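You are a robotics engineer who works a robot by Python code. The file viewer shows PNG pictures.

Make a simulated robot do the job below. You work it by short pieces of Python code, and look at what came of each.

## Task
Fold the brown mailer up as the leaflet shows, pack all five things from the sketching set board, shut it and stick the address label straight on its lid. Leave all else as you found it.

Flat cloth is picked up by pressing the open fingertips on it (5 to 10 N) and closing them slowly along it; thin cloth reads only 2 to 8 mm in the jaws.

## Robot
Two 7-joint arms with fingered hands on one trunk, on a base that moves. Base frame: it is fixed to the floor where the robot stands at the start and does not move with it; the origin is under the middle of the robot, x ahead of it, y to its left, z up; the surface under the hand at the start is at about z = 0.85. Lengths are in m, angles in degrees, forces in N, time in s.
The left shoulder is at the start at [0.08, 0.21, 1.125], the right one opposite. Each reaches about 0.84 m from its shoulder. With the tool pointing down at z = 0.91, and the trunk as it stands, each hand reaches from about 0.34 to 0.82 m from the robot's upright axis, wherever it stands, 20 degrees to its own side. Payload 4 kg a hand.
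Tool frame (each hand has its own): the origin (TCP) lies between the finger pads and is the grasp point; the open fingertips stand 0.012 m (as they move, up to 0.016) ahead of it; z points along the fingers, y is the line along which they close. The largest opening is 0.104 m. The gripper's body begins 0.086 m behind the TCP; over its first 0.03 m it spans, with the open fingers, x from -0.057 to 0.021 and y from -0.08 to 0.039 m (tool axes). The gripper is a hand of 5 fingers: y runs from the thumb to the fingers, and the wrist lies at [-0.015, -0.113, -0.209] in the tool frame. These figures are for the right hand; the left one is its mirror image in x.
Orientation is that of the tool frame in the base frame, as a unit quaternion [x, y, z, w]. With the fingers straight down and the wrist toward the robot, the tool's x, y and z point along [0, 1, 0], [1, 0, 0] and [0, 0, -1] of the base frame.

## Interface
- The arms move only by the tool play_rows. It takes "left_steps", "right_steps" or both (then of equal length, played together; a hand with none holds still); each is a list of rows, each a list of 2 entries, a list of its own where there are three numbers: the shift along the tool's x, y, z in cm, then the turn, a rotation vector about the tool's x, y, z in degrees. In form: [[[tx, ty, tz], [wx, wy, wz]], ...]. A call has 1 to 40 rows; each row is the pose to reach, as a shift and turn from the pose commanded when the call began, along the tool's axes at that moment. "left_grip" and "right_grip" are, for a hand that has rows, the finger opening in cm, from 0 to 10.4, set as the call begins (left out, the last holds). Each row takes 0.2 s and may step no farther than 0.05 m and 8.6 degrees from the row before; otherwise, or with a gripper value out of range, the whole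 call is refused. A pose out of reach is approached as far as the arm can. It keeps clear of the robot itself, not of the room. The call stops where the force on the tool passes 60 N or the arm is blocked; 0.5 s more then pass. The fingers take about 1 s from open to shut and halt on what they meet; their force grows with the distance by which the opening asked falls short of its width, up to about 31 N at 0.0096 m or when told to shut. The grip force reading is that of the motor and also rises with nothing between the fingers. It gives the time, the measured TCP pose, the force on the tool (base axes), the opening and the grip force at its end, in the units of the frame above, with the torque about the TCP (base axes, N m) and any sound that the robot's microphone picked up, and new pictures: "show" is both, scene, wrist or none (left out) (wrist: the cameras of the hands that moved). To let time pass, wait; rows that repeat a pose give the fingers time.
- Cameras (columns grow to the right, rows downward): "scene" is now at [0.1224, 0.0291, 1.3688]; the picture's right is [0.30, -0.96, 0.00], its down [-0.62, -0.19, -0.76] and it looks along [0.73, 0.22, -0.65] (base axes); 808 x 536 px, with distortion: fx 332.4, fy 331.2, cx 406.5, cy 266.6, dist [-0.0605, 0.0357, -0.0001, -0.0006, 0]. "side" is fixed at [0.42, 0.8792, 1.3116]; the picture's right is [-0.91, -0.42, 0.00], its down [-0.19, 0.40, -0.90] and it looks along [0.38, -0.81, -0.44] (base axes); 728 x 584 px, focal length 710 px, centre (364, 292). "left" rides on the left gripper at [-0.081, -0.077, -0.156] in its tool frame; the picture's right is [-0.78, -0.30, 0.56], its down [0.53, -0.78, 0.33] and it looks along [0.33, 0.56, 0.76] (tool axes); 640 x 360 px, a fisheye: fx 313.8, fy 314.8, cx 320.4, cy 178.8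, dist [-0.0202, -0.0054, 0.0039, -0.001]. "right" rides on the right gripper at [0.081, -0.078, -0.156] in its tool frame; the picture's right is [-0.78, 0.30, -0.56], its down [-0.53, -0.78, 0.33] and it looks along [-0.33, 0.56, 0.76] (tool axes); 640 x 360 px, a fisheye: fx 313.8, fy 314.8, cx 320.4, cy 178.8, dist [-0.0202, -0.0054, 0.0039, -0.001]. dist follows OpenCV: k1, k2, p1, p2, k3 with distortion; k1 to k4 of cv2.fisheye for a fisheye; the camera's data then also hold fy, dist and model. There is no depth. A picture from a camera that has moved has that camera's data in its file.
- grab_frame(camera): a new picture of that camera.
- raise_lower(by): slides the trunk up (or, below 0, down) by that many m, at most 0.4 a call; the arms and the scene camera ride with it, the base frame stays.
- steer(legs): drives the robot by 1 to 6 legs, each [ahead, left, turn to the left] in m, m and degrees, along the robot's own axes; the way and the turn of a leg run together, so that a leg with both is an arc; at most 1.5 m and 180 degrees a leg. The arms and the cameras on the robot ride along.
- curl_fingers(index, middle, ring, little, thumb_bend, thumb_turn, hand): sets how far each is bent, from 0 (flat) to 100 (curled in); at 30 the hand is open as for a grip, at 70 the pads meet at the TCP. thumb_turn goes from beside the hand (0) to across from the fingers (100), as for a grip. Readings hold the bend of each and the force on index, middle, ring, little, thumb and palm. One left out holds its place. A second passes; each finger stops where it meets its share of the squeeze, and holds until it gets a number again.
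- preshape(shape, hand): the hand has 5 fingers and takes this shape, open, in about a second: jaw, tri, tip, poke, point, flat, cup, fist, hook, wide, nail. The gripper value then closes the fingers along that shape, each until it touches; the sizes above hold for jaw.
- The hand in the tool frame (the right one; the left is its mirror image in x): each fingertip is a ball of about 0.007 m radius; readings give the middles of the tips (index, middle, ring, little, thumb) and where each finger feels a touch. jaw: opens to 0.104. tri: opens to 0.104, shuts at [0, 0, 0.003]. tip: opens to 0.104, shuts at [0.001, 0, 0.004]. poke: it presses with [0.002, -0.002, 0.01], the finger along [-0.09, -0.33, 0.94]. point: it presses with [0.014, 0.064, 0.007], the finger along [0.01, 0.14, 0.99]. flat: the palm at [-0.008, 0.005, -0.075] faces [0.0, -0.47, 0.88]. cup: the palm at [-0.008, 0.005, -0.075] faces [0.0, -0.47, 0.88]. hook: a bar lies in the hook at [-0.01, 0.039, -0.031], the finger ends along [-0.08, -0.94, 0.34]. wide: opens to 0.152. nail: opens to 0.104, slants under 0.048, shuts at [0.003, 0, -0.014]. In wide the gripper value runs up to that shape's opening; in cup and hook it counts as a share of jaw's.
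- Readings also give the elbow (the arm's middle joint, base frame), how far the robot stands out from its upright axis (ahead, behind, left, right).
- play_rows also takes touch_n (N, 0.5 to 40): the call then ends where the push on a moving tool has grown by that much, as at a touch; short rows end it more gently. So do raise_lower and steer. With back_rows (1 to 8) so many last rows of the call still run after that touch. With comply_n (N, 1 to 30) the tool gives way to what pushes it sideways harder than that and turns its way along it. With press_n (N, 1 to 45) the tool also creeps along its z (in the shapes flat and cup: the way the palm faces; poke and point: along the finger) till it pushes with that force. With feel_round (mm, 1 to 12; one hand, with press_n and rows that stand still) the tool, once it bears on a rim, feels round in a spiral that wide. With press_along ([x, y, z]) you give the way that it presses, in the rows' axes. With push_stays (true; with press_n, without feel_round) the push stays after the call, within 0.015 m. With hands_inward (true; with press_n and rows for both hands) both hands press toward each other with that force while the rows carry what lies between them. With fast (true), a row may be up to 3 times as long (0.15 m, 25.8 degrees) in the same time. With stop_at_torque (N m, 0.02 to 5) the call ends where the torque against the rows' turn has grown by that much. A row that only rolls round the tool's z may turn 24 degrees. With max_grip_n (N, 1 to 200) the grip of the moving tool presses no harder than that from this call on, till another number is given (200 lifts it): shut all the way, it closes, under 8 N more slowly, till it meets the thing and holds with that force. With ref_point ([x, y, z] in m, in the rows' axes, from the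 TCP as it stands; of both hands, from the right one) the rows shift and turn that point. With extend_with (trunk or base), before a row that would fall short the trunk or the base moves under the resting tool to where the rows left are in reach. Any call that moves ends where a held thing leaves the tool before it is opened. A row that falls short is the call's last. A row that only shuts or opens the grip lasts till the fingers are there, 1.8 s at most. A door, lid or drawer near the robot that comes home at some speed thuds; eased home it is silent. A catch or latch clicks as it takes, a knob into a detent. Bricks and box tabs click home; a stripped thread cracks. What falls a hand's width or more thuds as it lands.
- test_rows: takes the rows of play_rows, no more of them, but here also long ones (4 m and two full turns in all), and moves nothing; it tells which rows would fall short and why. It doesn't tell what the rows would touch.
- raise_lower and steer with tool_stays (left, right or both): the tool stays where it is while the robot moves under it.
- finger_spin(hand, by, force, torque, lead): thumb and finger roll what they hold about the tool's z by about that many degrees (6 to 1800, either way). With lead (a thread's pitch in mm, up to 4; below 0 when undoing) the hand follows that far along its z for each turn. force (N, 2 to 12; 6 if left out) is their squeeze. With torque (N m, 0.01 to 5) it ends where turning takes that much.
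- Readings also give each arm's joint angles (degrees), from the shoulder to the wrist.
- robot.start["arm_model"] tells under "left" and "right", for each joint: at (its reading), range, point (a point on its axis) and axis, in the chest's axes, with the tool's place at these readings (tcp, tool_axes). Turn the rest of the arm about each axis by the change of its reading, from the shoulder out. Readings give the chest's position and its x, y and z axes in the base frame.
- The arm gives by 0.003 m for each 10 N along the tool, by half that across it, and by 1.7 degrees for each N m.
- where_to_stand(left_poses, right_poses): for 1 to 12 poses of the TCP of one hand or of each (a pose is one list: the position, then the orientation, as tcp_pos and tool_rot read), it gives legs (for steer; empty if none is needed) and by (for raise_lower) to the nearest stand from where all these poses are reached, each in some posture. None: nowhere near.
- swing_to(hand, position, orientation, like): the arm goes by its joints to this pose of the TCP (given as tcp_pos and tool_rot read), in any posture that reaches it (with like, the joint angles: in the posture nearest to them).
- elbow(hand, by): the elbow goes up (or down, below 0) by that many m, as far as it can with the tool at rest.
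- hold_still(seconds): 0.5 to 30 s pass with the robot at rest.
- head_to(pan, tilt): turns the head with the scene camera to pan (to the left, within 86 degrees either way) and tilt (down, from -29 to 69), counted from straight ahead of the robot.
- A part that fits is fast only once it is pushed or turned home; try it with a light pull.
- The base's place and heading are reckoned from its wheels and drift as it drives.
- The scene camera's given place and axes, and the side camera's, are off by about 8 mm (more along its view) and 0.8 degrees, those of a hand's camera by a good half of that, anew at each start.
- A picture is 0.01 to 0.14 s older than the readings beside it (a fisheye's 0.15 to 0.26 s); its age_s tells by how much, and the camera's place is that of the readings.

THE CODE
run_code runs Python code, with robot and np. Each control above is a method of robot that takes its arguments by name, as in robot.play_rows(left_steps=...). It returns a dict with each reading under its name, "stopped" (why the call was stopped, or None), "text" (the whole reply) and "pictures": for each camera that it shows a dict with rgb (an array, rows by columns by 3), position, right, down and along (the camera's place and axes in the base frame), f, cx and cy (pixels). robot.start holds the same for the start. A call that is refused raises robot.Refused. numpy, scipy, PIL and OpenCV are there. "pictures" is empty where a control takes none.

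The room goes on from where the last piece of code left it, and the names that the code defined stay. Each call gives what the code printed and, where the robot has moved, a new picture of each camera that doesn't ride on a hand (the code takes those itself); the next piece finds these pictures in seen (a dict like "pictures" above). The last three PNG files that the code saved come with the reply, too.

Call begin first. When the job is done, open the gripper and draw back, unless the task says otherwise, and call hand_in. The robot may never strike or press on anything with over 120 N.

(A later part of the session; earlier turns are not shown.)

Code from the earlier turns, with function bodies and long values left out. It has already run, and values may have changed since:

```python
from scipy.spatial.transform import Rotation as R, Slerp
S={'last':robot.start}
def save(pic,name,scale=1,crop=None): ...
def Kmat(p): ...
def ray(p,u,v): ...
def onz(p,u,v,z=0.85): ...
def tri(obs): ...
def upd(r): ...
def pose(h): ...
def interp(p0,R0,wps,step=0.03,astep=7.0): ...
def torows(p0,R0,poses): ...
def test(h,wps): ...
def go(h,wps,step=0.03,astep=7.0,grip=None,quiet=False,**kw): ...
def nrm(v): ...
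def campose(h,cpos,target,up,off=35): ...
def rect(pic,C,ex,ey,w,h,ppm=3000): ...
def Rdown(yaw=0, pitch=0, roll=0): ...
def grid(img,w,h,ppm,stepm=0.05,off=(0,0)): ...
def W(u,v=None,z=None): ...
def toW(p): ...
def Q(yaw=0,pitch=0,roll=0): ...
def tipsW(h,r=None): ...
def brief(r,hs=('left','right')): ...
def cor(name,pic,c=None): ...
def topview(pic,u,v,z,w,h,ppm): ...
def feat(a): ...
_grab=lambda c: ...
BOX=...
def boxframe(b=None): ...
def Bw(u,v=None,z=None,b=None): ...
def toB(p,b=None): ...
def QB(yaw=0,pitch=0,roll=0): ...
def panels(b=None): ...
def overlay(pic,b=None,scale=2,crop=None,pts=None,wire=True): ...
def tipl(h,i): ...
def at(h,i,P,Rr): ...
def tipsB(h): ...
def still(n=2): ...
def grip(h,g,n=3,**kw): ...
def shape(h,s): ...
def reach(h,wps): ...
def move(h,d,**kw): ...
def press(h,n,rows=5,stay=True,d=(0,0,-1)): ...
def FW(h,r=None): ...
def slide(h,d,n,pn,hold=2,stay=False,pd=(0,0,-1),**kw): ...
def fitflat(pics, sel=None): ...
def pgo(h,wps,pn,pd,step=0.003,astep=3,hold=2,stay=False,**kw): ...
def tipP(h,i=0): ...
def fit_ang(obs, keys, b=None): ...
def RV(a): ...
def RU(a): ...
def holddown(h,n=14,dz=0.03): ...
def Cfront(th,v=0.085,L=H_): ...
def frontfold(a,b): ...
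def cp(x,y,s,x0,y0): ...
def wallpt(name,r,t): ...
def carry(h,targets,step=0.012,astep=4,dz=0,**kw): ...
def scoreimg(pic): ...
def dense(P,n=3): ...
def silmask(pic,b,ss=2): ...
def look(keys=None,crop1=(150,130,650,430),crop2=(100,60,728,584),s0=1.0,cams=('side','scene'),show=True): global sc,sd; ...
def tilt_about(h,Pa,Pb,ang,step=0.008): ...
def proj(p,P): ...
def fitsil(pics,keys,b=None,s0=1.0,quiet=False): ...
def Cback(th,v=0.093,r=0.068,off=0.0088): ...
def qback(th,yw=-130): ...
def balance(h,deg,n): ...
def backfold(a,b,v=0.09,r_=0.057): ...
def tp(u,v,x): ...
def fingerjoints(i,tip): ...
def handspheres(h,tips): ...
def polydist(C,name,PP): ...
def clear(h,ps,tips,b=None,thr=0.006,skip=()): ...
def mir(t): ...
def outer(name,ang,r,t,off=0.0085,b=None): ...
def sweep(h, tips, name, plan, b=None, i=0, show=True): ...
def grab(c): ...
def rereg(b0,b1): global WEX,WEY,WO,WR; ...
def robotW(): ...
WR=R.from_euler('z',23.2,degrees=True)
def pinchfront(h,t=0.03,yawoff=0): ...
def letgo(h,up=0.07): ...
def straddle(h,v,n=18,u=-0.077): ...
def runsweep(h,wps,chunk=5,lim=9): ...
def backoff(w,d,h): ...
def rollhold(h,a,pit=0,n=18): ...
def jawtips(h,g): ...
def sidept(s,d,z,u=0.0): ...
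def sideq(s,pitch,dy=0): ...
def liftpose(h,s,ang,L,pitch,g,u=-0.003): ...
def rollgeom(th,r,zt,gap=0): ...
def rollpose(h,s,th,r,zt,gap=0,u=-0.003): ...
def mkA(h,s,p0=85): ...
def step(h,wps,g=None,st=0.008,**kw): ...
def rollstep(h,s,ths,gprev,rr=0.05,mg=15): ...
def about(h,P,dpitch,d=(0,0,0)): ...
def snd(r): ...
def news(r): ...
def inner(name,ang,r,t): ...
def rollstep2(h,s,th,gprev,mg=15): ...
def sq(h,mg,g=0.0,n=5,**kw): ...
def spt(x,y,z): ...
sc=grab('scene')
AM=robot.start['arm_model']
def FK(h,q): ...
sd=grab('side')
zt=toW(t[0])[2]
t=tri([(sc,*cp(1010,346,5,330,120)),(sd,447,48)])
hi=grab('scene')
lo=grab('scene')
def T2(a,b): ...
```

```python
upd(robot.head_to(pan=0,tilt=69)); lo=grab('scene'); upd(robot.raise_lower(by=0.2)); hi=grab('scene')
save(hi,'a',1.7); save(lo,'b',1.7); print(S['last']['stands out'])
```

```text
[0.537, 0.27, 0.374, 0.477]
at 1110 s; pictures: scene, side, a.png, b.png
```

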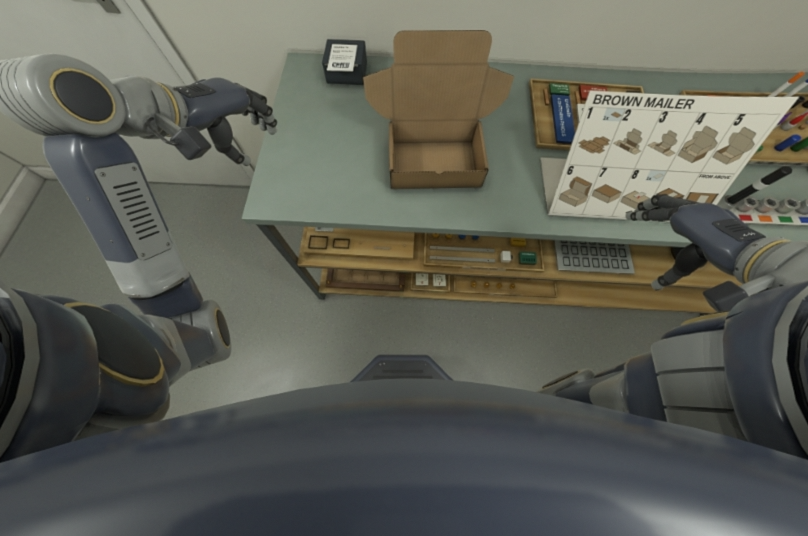

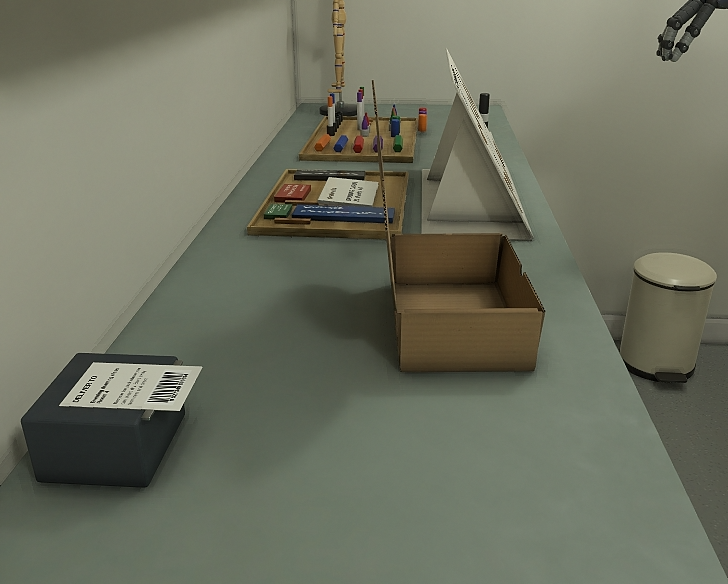

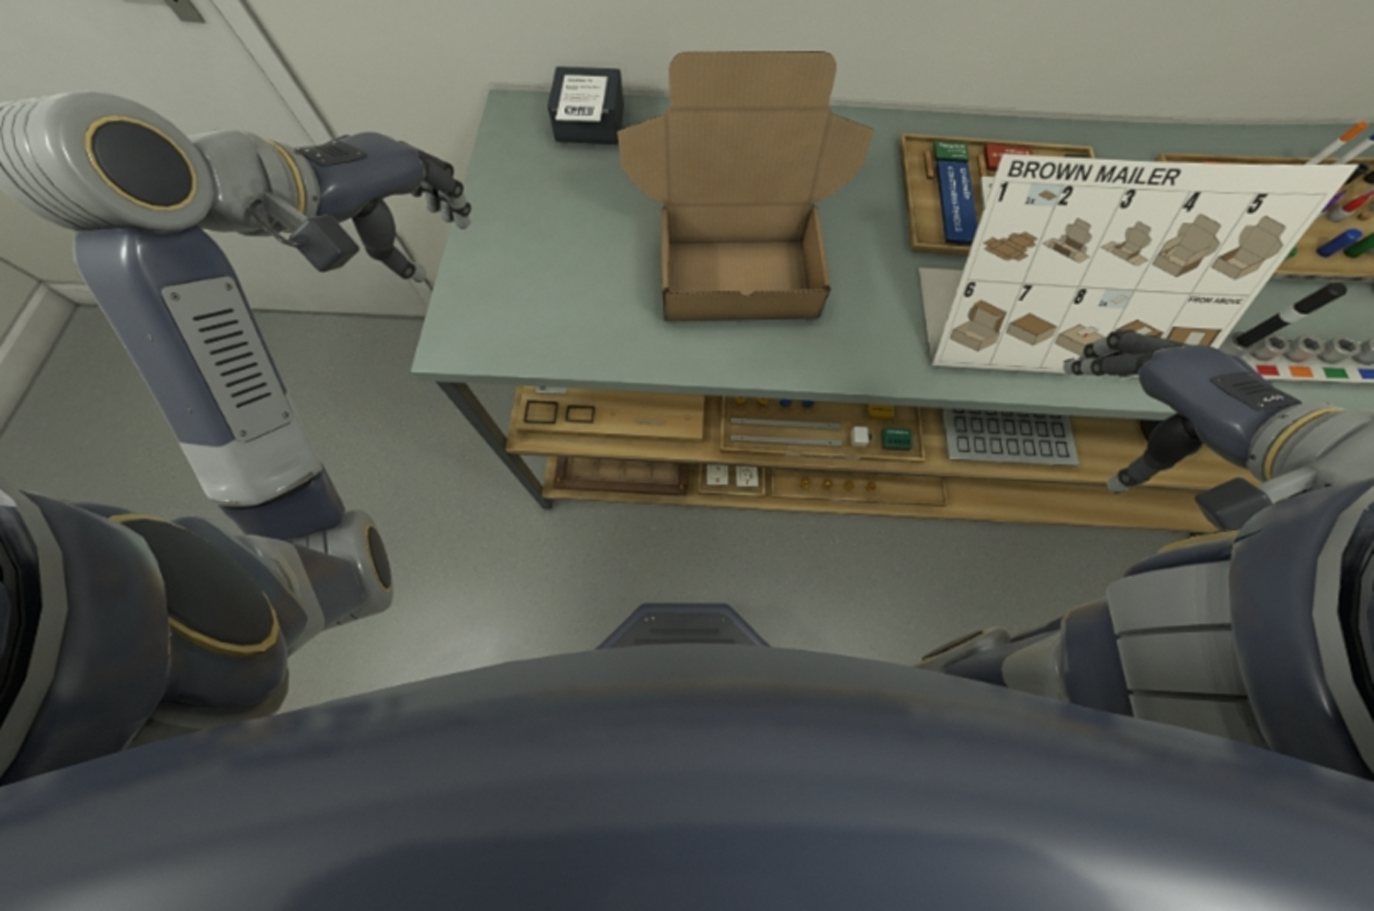

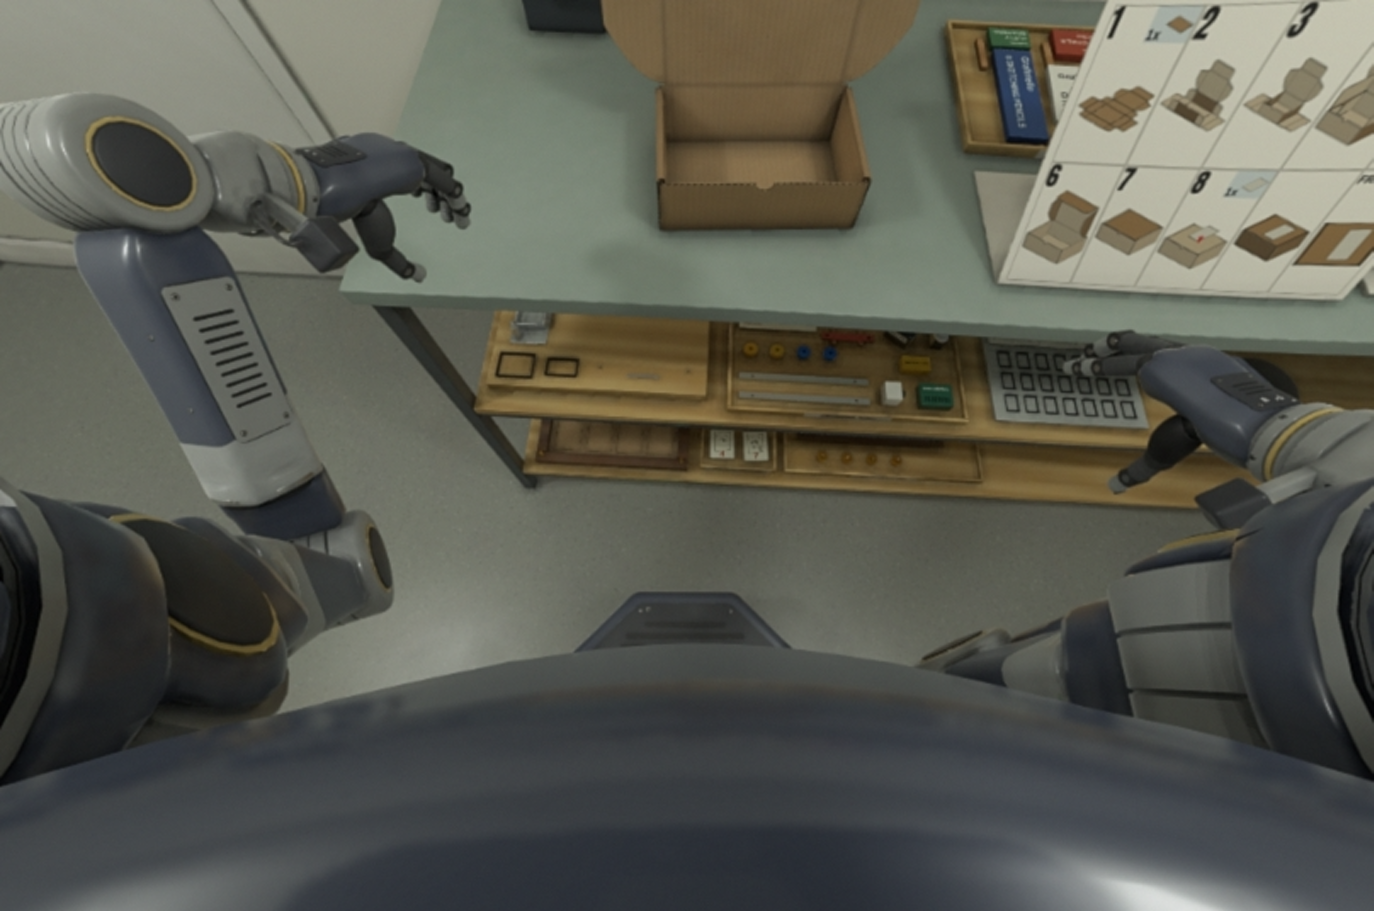

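```python
for n,a,b in (('base FL',(641,604),(635,593)),('base FR',(727,604),(736,593)),('low shelf L',(543,495),(524,471)),('mid shelf L',(506,450),(474,409)),('leg foot',(547,509),(530,488)),('board corner',(944,503),(982,481)),('table FL',(412,370),(340,290))):
    print(n,*T2(a,b))
for x,y in ((560,478),(800,488),(1150,505)): print(toW(onz(lo,x/1.7,y/1.7,0.12)),toW(onz(lo,x/1.7,y/1.7,0.2)))
print(robotW())
```

```text
base FL [-0.414  0.125 -0.657] 0.0007
base FR [-0.432 -0.075 -0.513] 0.0015
low shelf L [-0.11   0.409 -0.734] 0.0002
mid shelf L [-0.127  0.398 -0.351] 0.0001
leg foot [-0.121  0.42  -0.835] 0.0004
board corner [-0.163 -0.671 -0.658] 0.0029
table FL [-0.13   0.445 -0.006] 0.0006
[-0.1297  0.3192 -0.73  ] [-0.157   0.3009 -0.65  ]
[-0.1574 -0.2594 -0.73  ] [-0.183  -0.2419 -0.65  ]
[-0.207  -1.1254 -0.73  ] [-0.2295 -1.0542 -0.65  ]
[-0.6639  0.0217 -0.8   ]
at 1110 s; pictures: none, as the robot has not moved
```

```python
from scipy.optimize import least_squares
def chestW(stand=None):
    if stand is None:
        r=S['last']; return toW(r['chest position']), WR.inv().as_matrix()@np.array(r['chest axes']).T
    u,v,hd,z=stand; return np.array([u,v,z]),R.from_euler('z',hd,degrees=True).as_matrix()
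def FKW(h,q,stand=None):
    C,CA=chestW(stand); pts,axs,tcp,Rt=FK(h,q); return C+pts@CA.T,C+CA@tcp,CA@Rt
def segpts(a,b,r0,r1,ds=0.02):
    k=max(2,int(np.linalg.norm(b-a)/ds)+1); s=np.linspace(0,1,k); return a+np.outer(s,b-a), r0+(r1-r0)*s
def armspheres(pts):
    L=[segpts(pts[1],pts[3],0.06,0.055),segpts(pts[3],pts[5],0.055,0.052),segpts(pts[5],pts[6],0.052,0.048)]
    return np.concatenate([l[0] for l in L]),np.concatenate([l[1] for l in L])
LEAF=np.array([[-0.123,-0.372,0],[0.019,-0.374,0.268],[-0.009,-0.787,0.268],[-0.151,-0.785,0]])
def ptpoly(C,P):
    n=np.cross(P[1]-P[0],P[2]-P[0]); n/=np.linalg.norm(n); dn=(C-P[0])@n; Cp=C-np.outer(dn,n); ins=np.ones(len(C),bool); de=np.full(len(C),9.)
    for i in range(len(P)):
        a,b=P[i],P[(i+1)%len(P)]; e=b-a; ins&=(np.cross(e,Cp-a)@n>=0); t=np.clip((C-a)@e/(e@e),0,1); de=np.minimum(de,np.linalg.norm(C-a-np.outer(t,e),axis=1))
    return np.where(ins,abs(dn),de)
LEAFB=np.array([[0.062,-0.44,0],[0.0,-0.44,0.23],[-0.02,-0.72,0.23],[0.042,-0.72,0]])
def envclear(C,Rad,box=True):
    d={}; d['leaf']=(np.minimum(ptpoly(C,LEAF),ptpoly(C,LEAFB))-Rad).min()
    du=np.maximum(0,0.25+0.062*C[:,1]-C[:,0]); dz=np.maximum(0,0.545-C[:,2]); d['shelf']=(np.hypot(du,dz)-Rad).min()
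    d['brk']=(ptpoly(C,np.array([[0.47,-0.612,0.41],[0.47,-0.612,0.55],[0.27,-0.6,0.55]]))-Rad-0.012).min()
    d['wall']=(0.495+0.062*C[:,1]-C[:,0]-Rad).min()
    if box:
        PP=panels(); d['box']=min((ptpoly(C,toW(PP[n])[:4] if n not in('tuck','dL','dR','front') else toW(PP[n])[{'tuck':[0,3,4,7],'dL':[0,4,5,6],'dR':[0,4,5,6],'front':[0,1,5,6]}[n]])-Rad).min() for n in('lid','tuck','dL','dR','back','front','sL','sR'))
    return d
def IK(h,P,Rm,q0,stand=None,elz=None,w=0.02):
    rg=np.array(AM[h]['range']); q0=np.clip(np.array(q0,float),rg[:,0]+1,rg[:,1]-1)
    def f(q):
        pts,tcp,Rt=FKW(h,q,stand); e=np.concatenate([(tcp-P)*100,R.from_matrix(Rt.T@Rm).as_rotvec()*30,(q-q0)*1e-4])
        return e if elz is None else np.append(e,(pts[3][2]-elz)*w*100)
    so=least_squares(f,q0,bounds=(rg[:,0],rg[:,1]),max_nfev=60); return so.x,np.abs(so.fun[:6]).max()
def WRm(q): return (WR.inv()*q).as_matrix()
def posture(h,P,q,stand,elz,q0=(20,90,-90,70,70,-60,0),box=False):
    j,e=IK(h,np.array(P),WRm(q),q0,stand,elz); pts,_,_=FKW(h,j,stand); d=envclear(*armspheres(pts),box=box); return j,e,pts,d
TG={'blue':((0.20,-0.448,0.018),Q(-96,0,0)),'green0':((0.32,-0.454,0.018),Q(-5,0,0)),'red0':((0.306,-0.565,0.018),Q(-7,0,0)),'white':((0.196,-0.578,0.018),Q(-15,0,0)),'black':((0.24,-0.685,0.018),Q(-93,0,0)),'blackr':((0.24,-0.685,0.018),Q(-93,0,20)),'blackr-':((0.24,-0.685,0.018),Q(-93,0,-20))}
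for stand in ((-0.49,-0.42,-48.5,0.50),(-0.495,-0.55,-48.5,0.52),(-0.50,-0.62,-48.5,0.56)):
    print(stand)
    for n,(P,q) in TG.items():
        j,e,pts,d=posture('left',P,q,stand,0.7); print('  ',n,np.round(j).astype(int).tolist(),'err',round(e,2),'el',np.round(pts[3],2),'wr',np.round(pts[6],2),{k:round(v,3) for k,v in d.items() if v<0.1})
```

```text
(-0.49, -0.42, -48.5, 0.5)
   blue [59, 69, -131, 24, 164, -60, -109] err 0.01 el [-0.01 -0.27  0.41] wr [ 0.22 -0.38  0.17] {'leaf': np.float64(0.069)}
   green0 [47, 74, -147, 30, 100, -17, 49] err 0.01 el [ 0.01 -0.33  0.43] wr [ 0.25 -0.43  0.17] {'leaf': np.float64(0.055)}
   red0 [32, 70, -147, 20, 106, -23, 51] err 0.01 el [-0.   -0.41  0.41] wr [ 0.24 -0.54  0.17] {'leaf': np.float64(0.042)}
   white [40, 81, -147, 59, 47, -26, 106] err 0.01 el [ 0.01 -0.37  0.47] wr [ 0.13 -0.55  0.17] {'leaf': np.float64(0.011)}
   black [26, 65, -122, 2, 164, -52, -91] err 2.97 el [-0.02 -0.43  0.38] wr [ 0.22 -0.6   0.19] {'leaf': np.float64(0.027)}
   blackr [27, 64, -122, 10, 164, -34, -103] err 0.02 el [-0.02 -0.42  0.38] wr [ 0.21 -0.61  0.17] {'leaf': np.float64(0.015)}
   blackr- [28, 66, -121, 2, 164, -64, -81] err 6.47 el [-0.02 -0.42  0.39] wr [ 0.22 -0.58  0.2 ] {'leaf': np.float64(0.035)}
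(-0.495, -0.55, -48.5, 0.52)
   blue [64, 62, -129, 2, 164, -77, -123] err 0.41 el [-0.03 -0.38  0.39] wr [ 0.22 -0.38  0.17] {'leaf': np.float64(0.022)}
   green0 [61, 70, -147, 25, 138, -13, 0] err 0.01 el [-0.01 -0.4   0.43] wr [ 0.25 -0.43  0.17] {'leaf': np.float64(0.048)}
   red0 [50, 71, -147, 30, 100, -14, 45] err 0.01 el [ 0.   -0.45  0.44] wr [ 0.24 -0.54  0.17] {'leaf': np.float64(0.055)}
   white [61, 79, -147, 66, 24, -21, 112] err 0.01 el [ 0.   -0.4   0.48] wr [ 0.13 -0.55  0.17] {'leaf': np.float64(0.009)}
   black [39, 62, -123, 2, 164, -60, -102] err 1.81 el [-0.02 -0.5   0.39] wr [ 0.23 -0.61  0.18] {'leaf': np.float64(0.037)}
   blackr [51, 65, -124, 28, 164, -32, -116] err 0.01 el [-0.01 -0.44  0.41] wr [ 0.21 -0.61  0.17] {'leaf': np.float64(0.032)}
   blackr- [39, 64, -124, 2, 164, -70, -90] err 5.59 el [-0.01 -0.5   0.4 ] wr [ 0.23 -0.6   0.19] {'leaf': np.float64(0.046)}
(-0.5, -0.62, -48.5, 0.56)
   blue [71, 59, -132, 2, 164, -74, -130] err 2.54 el [-0.05 -0.43  0.42] wr [ 0.19 -0.39  0.19] {'leaf': np.float64(0.029)}
   green0 [62, 57, -138, 2, 164, -21, -38] err 0.87 el [-0.04 -0.47  0.41] wr [ 0.24 -0.44  0.18] {'leaf': np.float64(0.028)}
   red0 [54, 61, -147, 14, 147, -13, -7] err 0.02 el [-0.02 -0.5   0.43] wr [ 0.24 -0.54  0.17] {'leaf': np.float64(0.044)}
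   white [70, 72, -147, 57, 9, -13, 117] err 0.01 el [-0.03 -0.42  0.48] wr [ 0.13 -0.55  0.17] {'leaf': np.float64(0.003)}
   black [46, 59, -123, 2, 164, -60, -110] err 2.71 el [-0.03 -0.54  0.41] wr [ 0.22 -0.61  0.19] {'leaf': np.float64(0.047)}
   blackr [53, 58, -117, 14, 164, -42, -128] err 0.01 el [-0.04 -0.5   0.41] wr [ 0.21 -0.61  0.17] {'leaf': np.float64(0.025)}
   blackr- [46, 61, -127, 2, 164, -70, -97] err 6.39 el [-0.02 -0.54  0.42] wr [ 0.22 -0.61  0.21] {'leaf': np.float64(0.06)}
at 1110 s; pictures: none, as the robot has not moved
```

```python
upd(robot.head_to(pan=0,tilt=48)); upd(robot.raise_lower(by=-0.16))
def boxfit2(keys=('u','v','yaw'),cam=None,**kw):
    b=dict(BOX); fitsil([cam],list(keys),b,**kw); return b
BOX.update(u=0.041,v=-0.070,yaw=2.5,back=85,lid=0,front=87)
sc=grab('scene'); b0=boxfit2(cam=sc,s0=0.5)
r=upd(robot.steer(legs=[[0.14,0,0]])); print(robotW(),r['stopped'])
sc=grab('scene'); b1=boxfit2(cam=sc,s0=0.5); BOX.update(b1)
save(overlay(sc,scale=3,crop=(280,40,620,340)),'a')
```

```text
sil {'u': 0.04, 'v': -0.0695, 'yaw': 1.8}
[-0.5241  0.0199 -0.6   ] None
sil {'u': 0.0365, 'v': -0.069, 'yaw': 1.4}
at 1119 s; pictures: scene, side, a.png
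```

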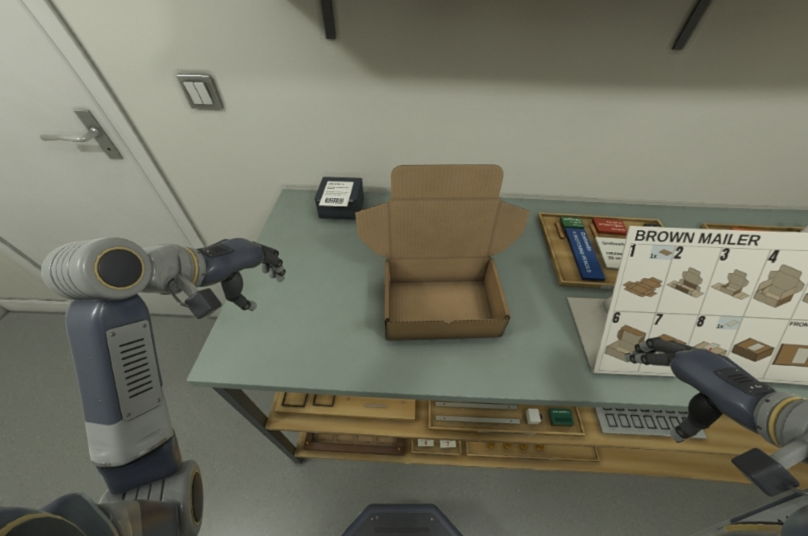

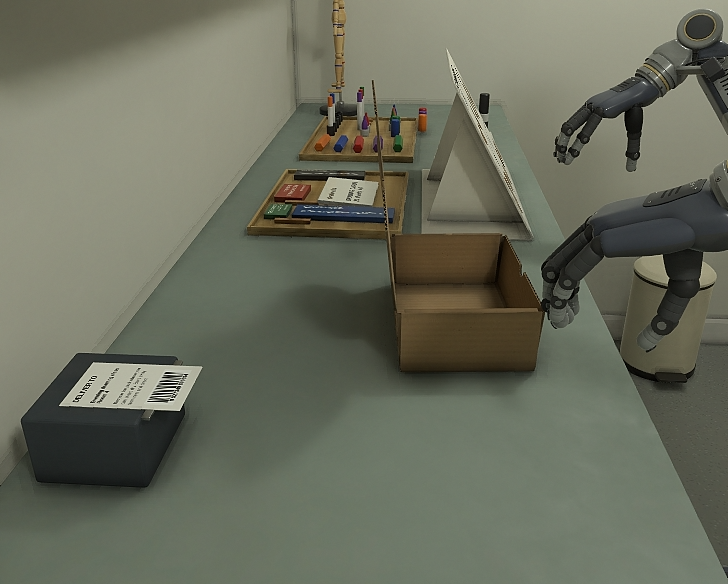

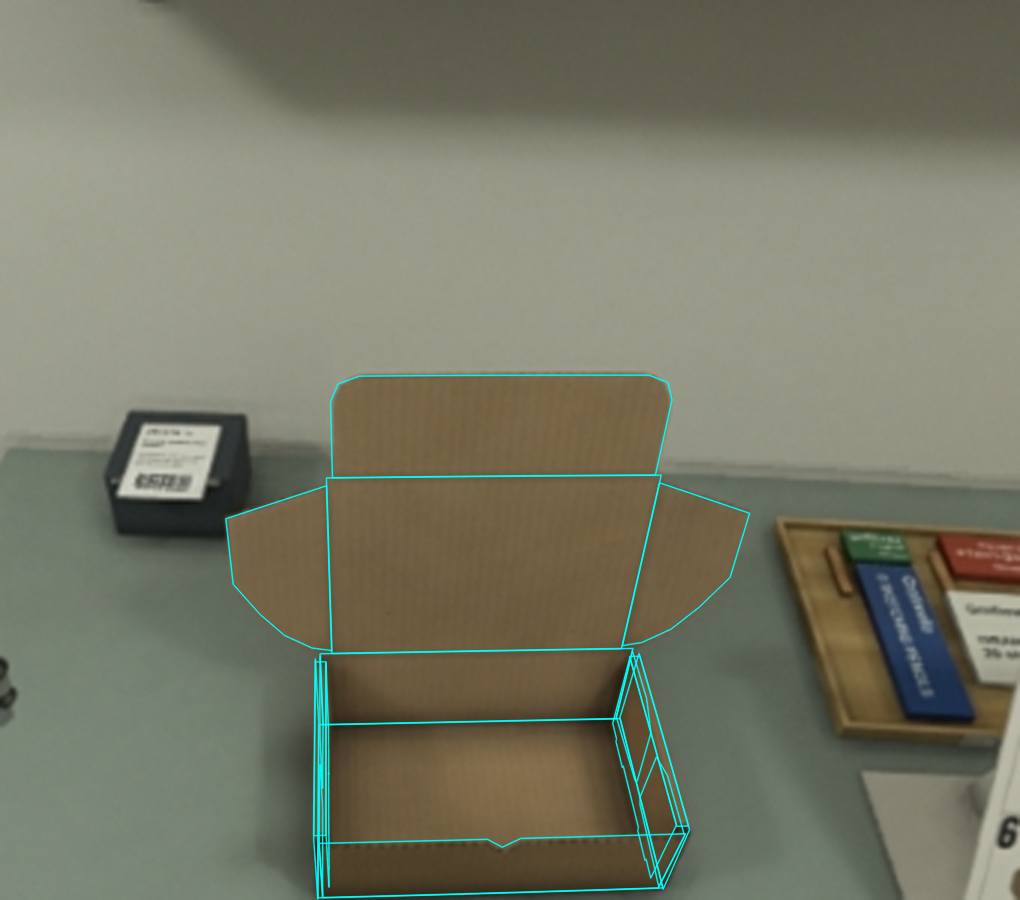

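```python
rereg(b0,{**b1,'yaw':b0['yaw']}); BOX.update(b0)
go('right',[(W(-0.18,-0.2,0.17),Q(5,5)),(Bw(-0.10,0.0,0.17),QB(0,0))],step=0.04)
pinchfront('right',0.015,2)
r=carry('right',[(0.235,-0.125,3)],step=0.015)
letgo('right')
go('right',[(W(-0.05,-0.15,0.16),Q(10,5)),(W(-0.22,-0.3,0.12),Q(10,10))],step=0.03)
sc=grab('scene'); fitsil([sc],['u','v','yaw'],s0=1); sd=grab('side')
save(overlay(sc,scale=4,crop=(340,100,620,330)),'a'); save(overlay(sd,scale=3,crop=(170,40,470,380)),'b')
```

```text
rereg du,dv mm [-3.5  0.5] dyaw 0.0
  !! right hand out of reach, approached as far as the arm can: row 5 (row 5: the arm would meet the robot's body; short by 0.024 m and 1.0 degrees)
t=1121.9 stop=None
 right: tcpW=[-0.1868 -0.2228  0.1639] F=[-0.2 -0.2  0.5] w=0.0966 ff=[0.0, 0.0, 0.0, 0.0, 0.0, 0.0] q=[69, -2, -43, 145, 21, -104, -20] elW=[-0.46 -0.18  0.11]
pinch [15.6, 5.2, 3.1, 0.1, 24.4, 0.0]
t=1133.0 stop=None
 right: tcpW=[ 0.1508 -0.1136  0.0567] F=[ 0.8  0.2 -0.2] w=0.0 ff=[16.4, 4.8, 3.1, 0.1, 23.9, 0.0] q=[15, 52, -48, 59, 24, -63, 21] elW=[-0.23 -0.26  0.21]
t=1141.1 stop=None
 right: tcpW=[-0.218  -0.3026  0.1173] F=[-0.9 -0.1  0. ] w=0.1038 ff=[0.0, 0.0, 0.0, 0.1, 0.1, 0.0] q=[89, -9, -25, 133, 44, -105, -56] elW=[-0.45 -0.13  0.11]
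sil {'u': 0.231, 'v': -0.137, 'yaw': -3.8}
at 1141 s; pictures: scene, side, a.png, b.png
```

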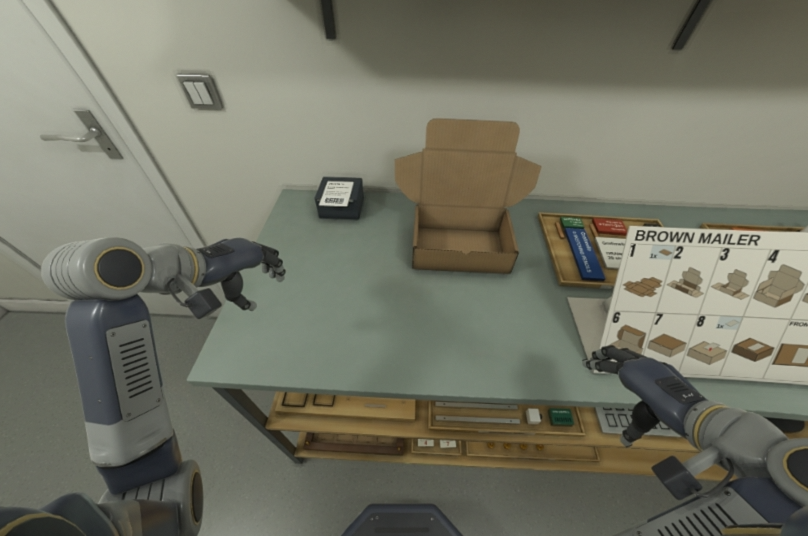

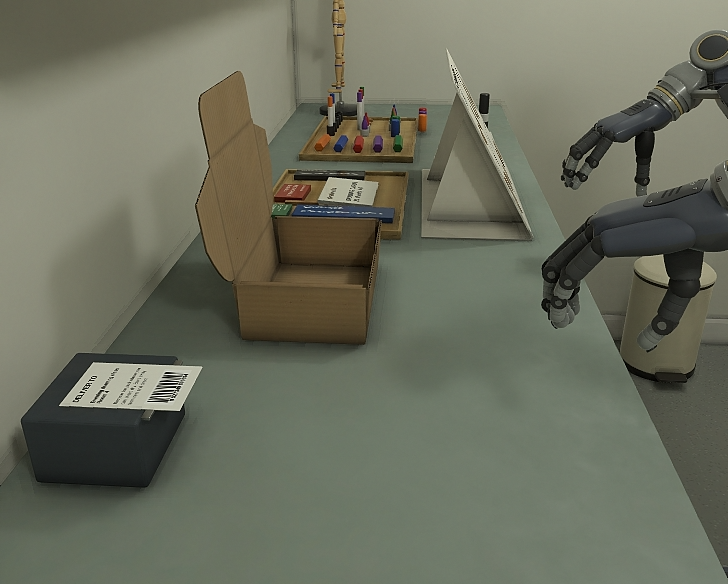

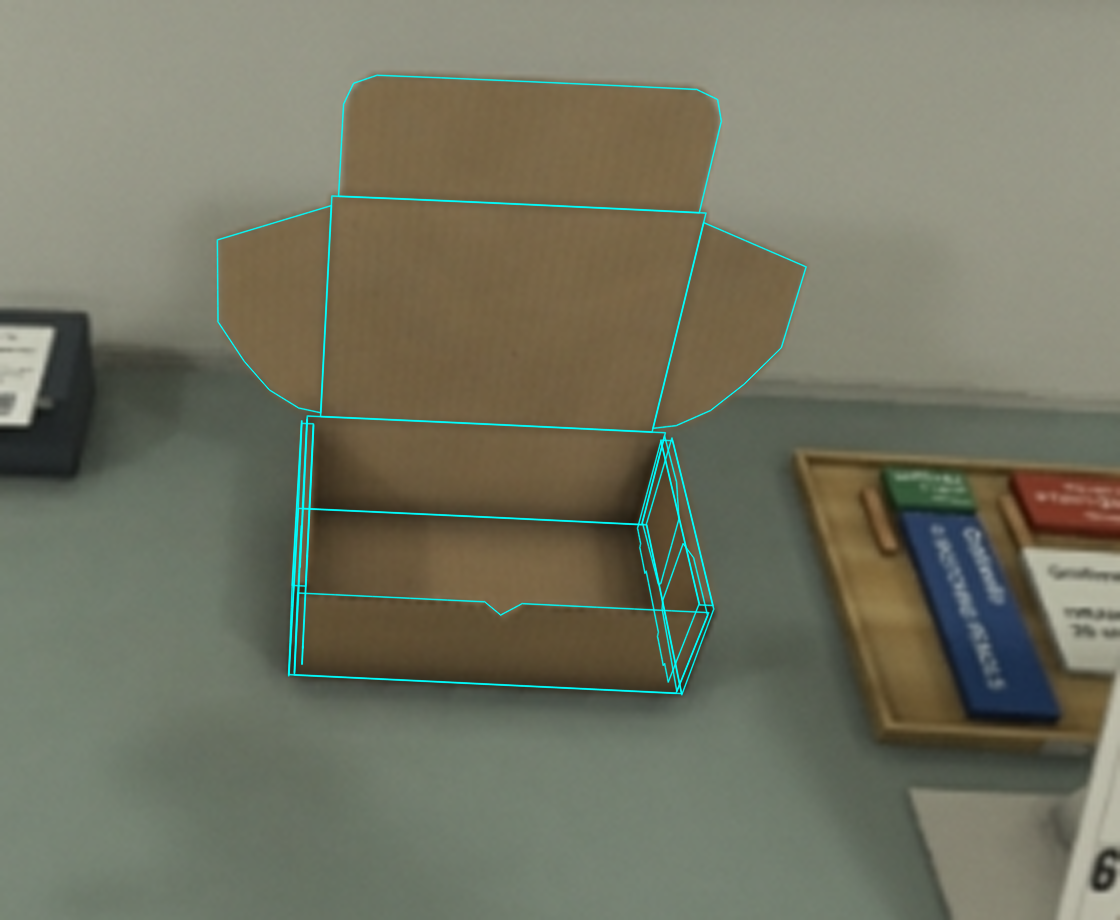

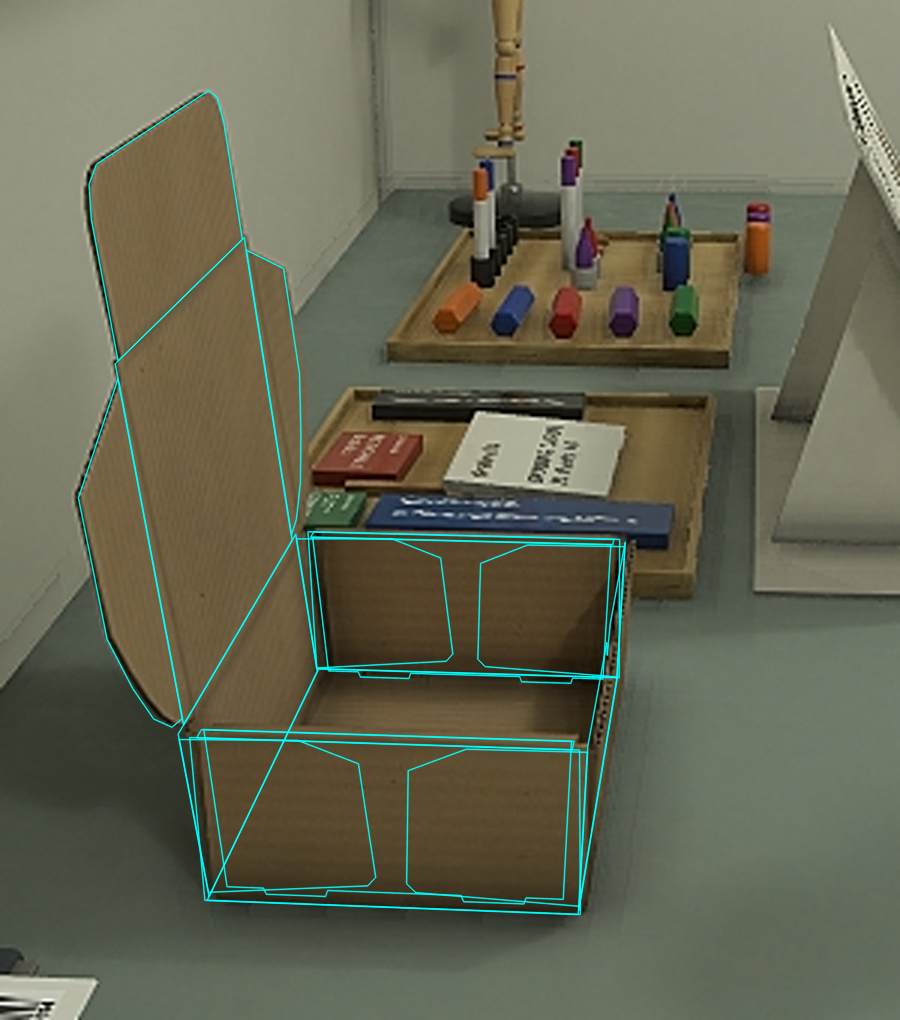

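```python
go('left',[(W(-0.12,0.40,0.17),Q(10,0))],step=0.03)
r=upd(robot.elbow(hand='left',by=0.30)); brief(r,('left',))
r=upd(robot.raise_lower(by=0.205)); print(chestW()[0],r['trunk travel left (down, up)'])
rw=robotW(); print(rw)
r=upd(robot.steer(legs=[[0,-0.47,0]])); print(robotW(),r['stopped']); brief(r)
```

```text
t=1143.4 stop=None
 left: tcpW=[-0.1202  0.4012  0.1693] F=[-0.5 -0.4  0.1] w=0.0494 ff=[0.0, 0.1, 0.0, 0.0, 0.1, 0.1] q=[56, 24, -18, 120, 24, -107, -12] elW=[-0.38  0.32  0.13]
t=1146.3 stop=None
 left: tcpW=[-0.1192  0.4022  0.169 ] F=[ 0.2  0.8 -0.7] w=0.0494 ff=[0.0, 0.0, 0.0, 0.1, 0.0, 0.0] q=[100, 94, -99, 120, 64, -50, 42] elW=[-0.51  0.52  0.43]
[-0.5187  0.0206  0.6118] [-0.837, 0.003]
[-0.5206  0.0194 -0.6   ]
[-0.5302 -0.4397 -0.7   ] None
t=1152.5 stop=None
 left: tcpW=[-0.125  -0.0559  0.3712] F=[-0.  -0.3 -0.8] w=0.0494 ff=[0.1, 0.0, 0.0, 0.0, 0.1, 0.1] q=[100, 94, -100, 120, 64, -50, 42] elW=[-0.51  0.06  0.64]
 right: tcpW=[-0.2243 -0.761   0.3212] F=[-0.7 -0.1 -0.5] w=0.1038 ff=[0.0, 0.0, 0.0, 0.1, 0.0, 0.0] q=[88, -9, -24, 133, 44, -105, -56] elW=[-0.46 -0.59  0.32]
at 1152 s; pictures: scene, side
```

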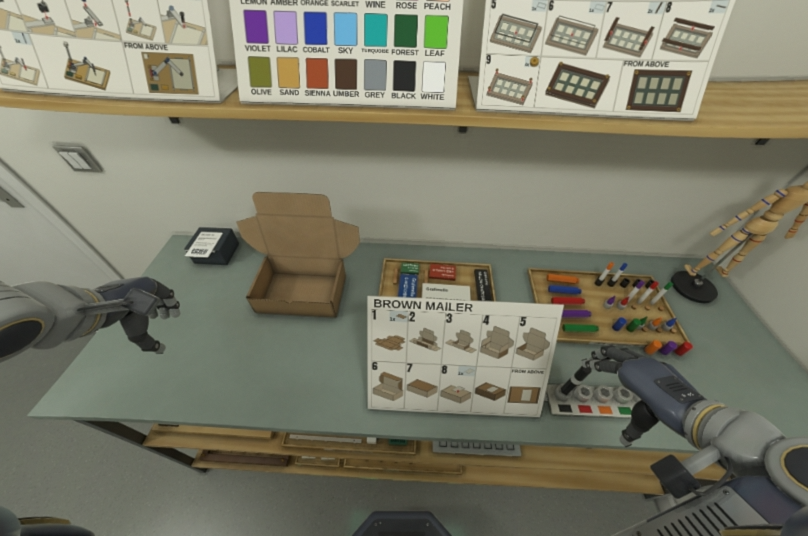

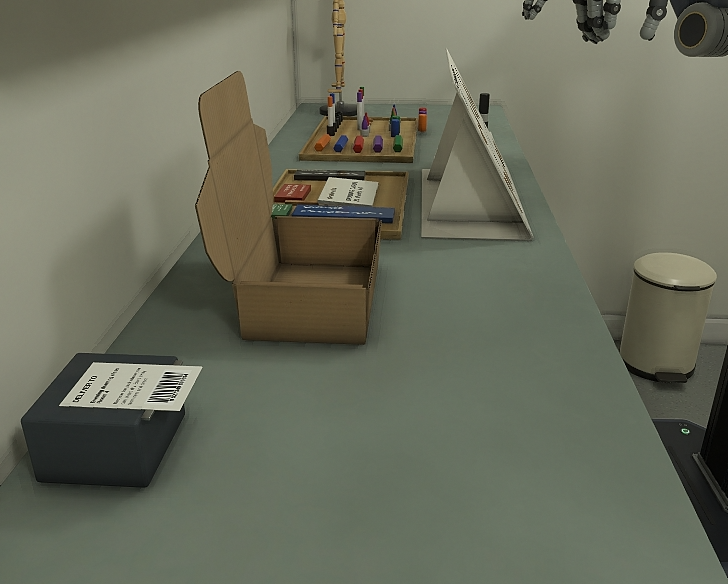

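```python
sc=grab('scene'); LM={'TL':(0.019,-0.374,0.268),'TR':(-0.009,-0.787,0.266),'BL':(-0.121,-0.373,-0.002)}
save(overlay(sc,scale=4,crop=(340,240,600,430),pts=W(np.array(list(LM.values())))),'a')
r=upd(robot.steer(legs=[[0,0,-47.5]])); print(robotW(),r['stopped']); brief(r)
upd(robot.head_to(pan=40,tilt=52)); sc=grab('scene'); save(overlay(sc,scale=1.7,pts=W(np.array(list(LM.values())))),'b'); save(grab('left'),'c',2)
```

```text
[ -0.5257  -0.4367 -47.    ] None
t=1155.2 stop=None
 left: tcpW=[ 0.0277 -0.4644  0.3738] F=[-0.5 -0.6  0.3] w=0.0494 ff=[0.1, 0.1, 0.2, 0.1, 0.1, 0.0] q=[100, 94, -99, 120, 64, -50, 42] elW=[-0.16 -0.1   0.64]
 right: tcpW=[-0.5483 -0.8816  0.3225] F=[-1.2 -0.2 -0.7] w=0.1038 ff=[0.0, 0.1, 0.1, 0.0, 0.0, 0.1] q=[88, -9, -24, 133, 44, -105, -56] elW=[-0.59 -0.59  0.32]
at 1157 s; pictures: scene, side, a.png, b.png, c.png
```

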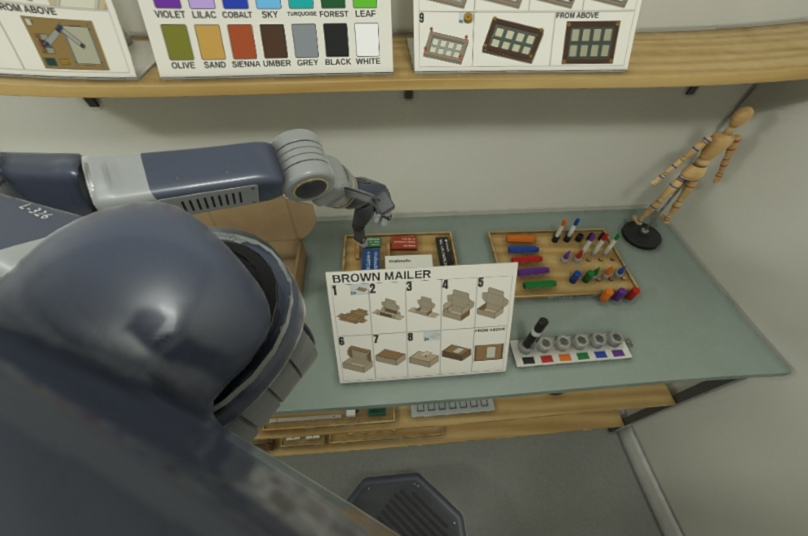

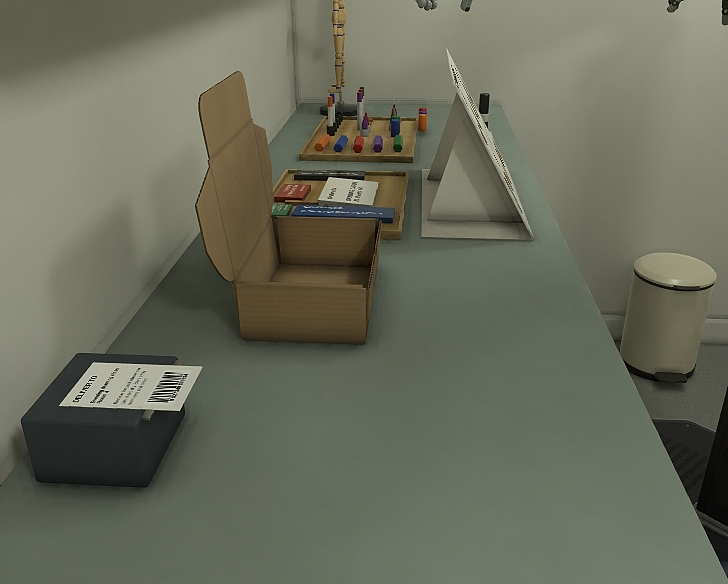

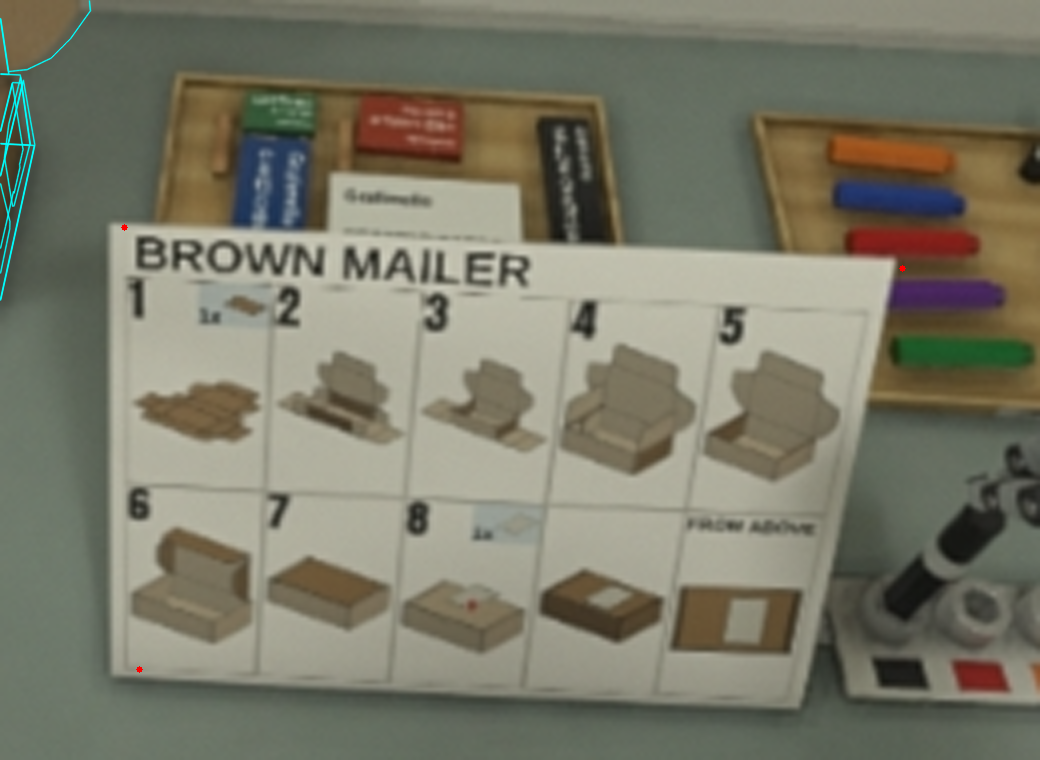

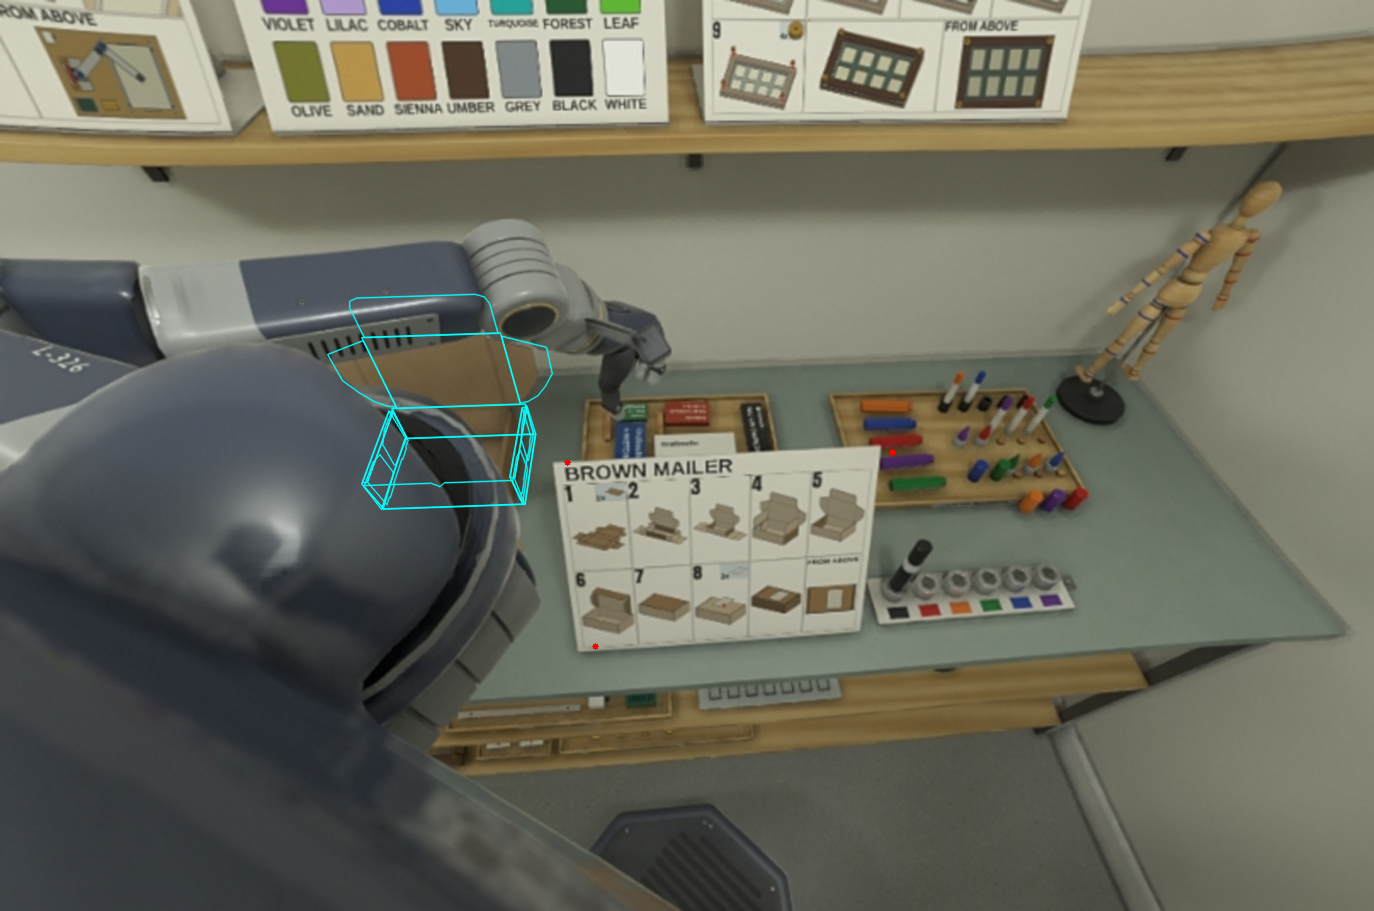

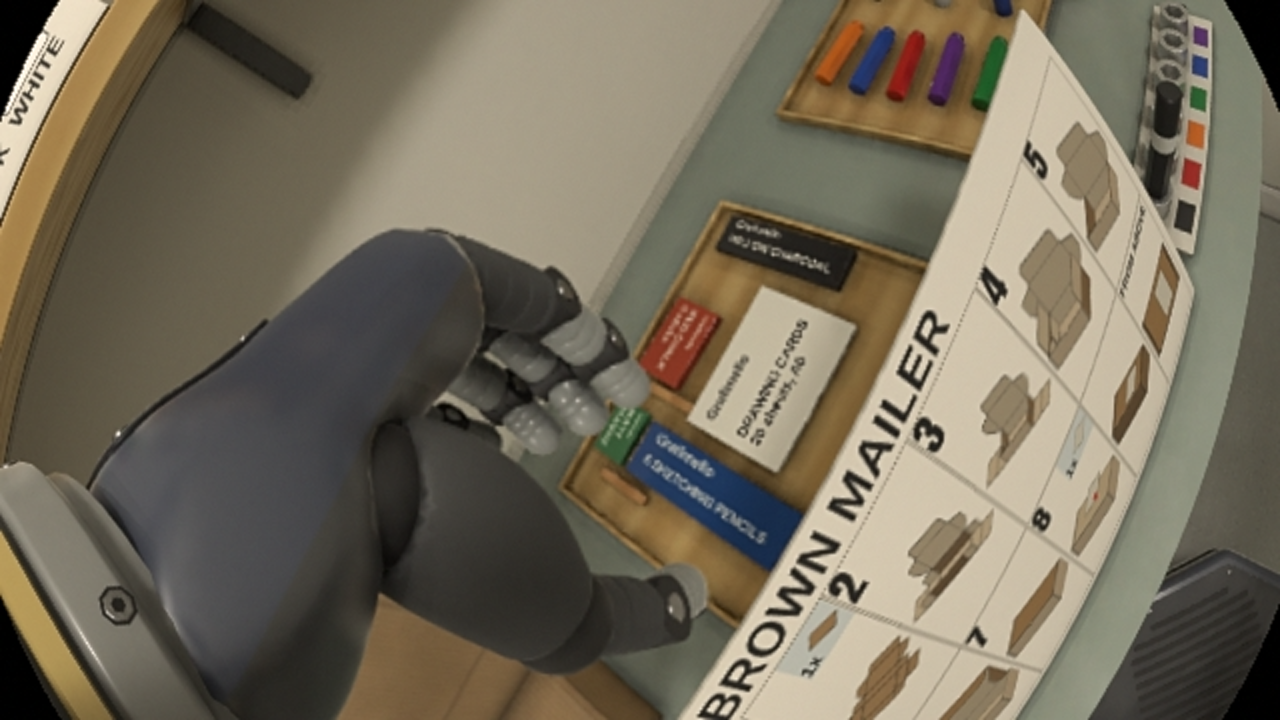

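```python
L1=grab('left')
def guard(h='left',box=True):
    pts,_,_=FKW(h,S['last'][h+'_joint angles']); d=envclear(*armspheres(pts),box=box)
    N,C,Rad=handspheres(h,np.array(S['last'][h+'_fingertips'])); p,q=pose(h); d2=envclear(toW(p+q.apply(C)),Rad,box=box)
    return {k:(round(d[k],3),round(d2[k],3)) for k in d if min(d[k],d2[k])<0.12}
def armspheres(pts):
    L=[segpts(pts[1],pts[3],0.06,0.052),segpts(pts[3],pts[5],0.046,0.042),(np.array([pts[3],pts[5]]),np.array([0.055,0.05])),segpts(pts[5],pts[6],0.045,0.04)]
    return np.concatenate([l[0] for l in L]),np.concatenate([l[1] for l in L])
print(guard())
tg=(W(0.13,-0.40,0.33),Q(-75,0)); print(reach('left',[tg]))
go('left',[tg],step=0.025); print(guard())
L2=grab('left'); save(L1,'a',2); save(L2,'b',2)
```

```text
{'leaf': (np.float64(0.223), np.float64(0.096))}
True
t=1158.4 stop=None
 left: tcpW=[ 0.1311 -0.4015  0.3311] F=[0.9 0.1 0. ] w=0.0494 ff=[0.0, 0.0, 0.0, 0.0, 0.1, 0.0] q=[95, 81, -94, 77, 111, -60, -54] elW=[-0.14 -0.12  0.57]
{'leaf': (np.float64(0.206), np.float64(0.112)), 'shelf': (np.float64(0.069), np.float64(0.068))}
at 1158 s; pictures: scene, side, a.png, b.png
```

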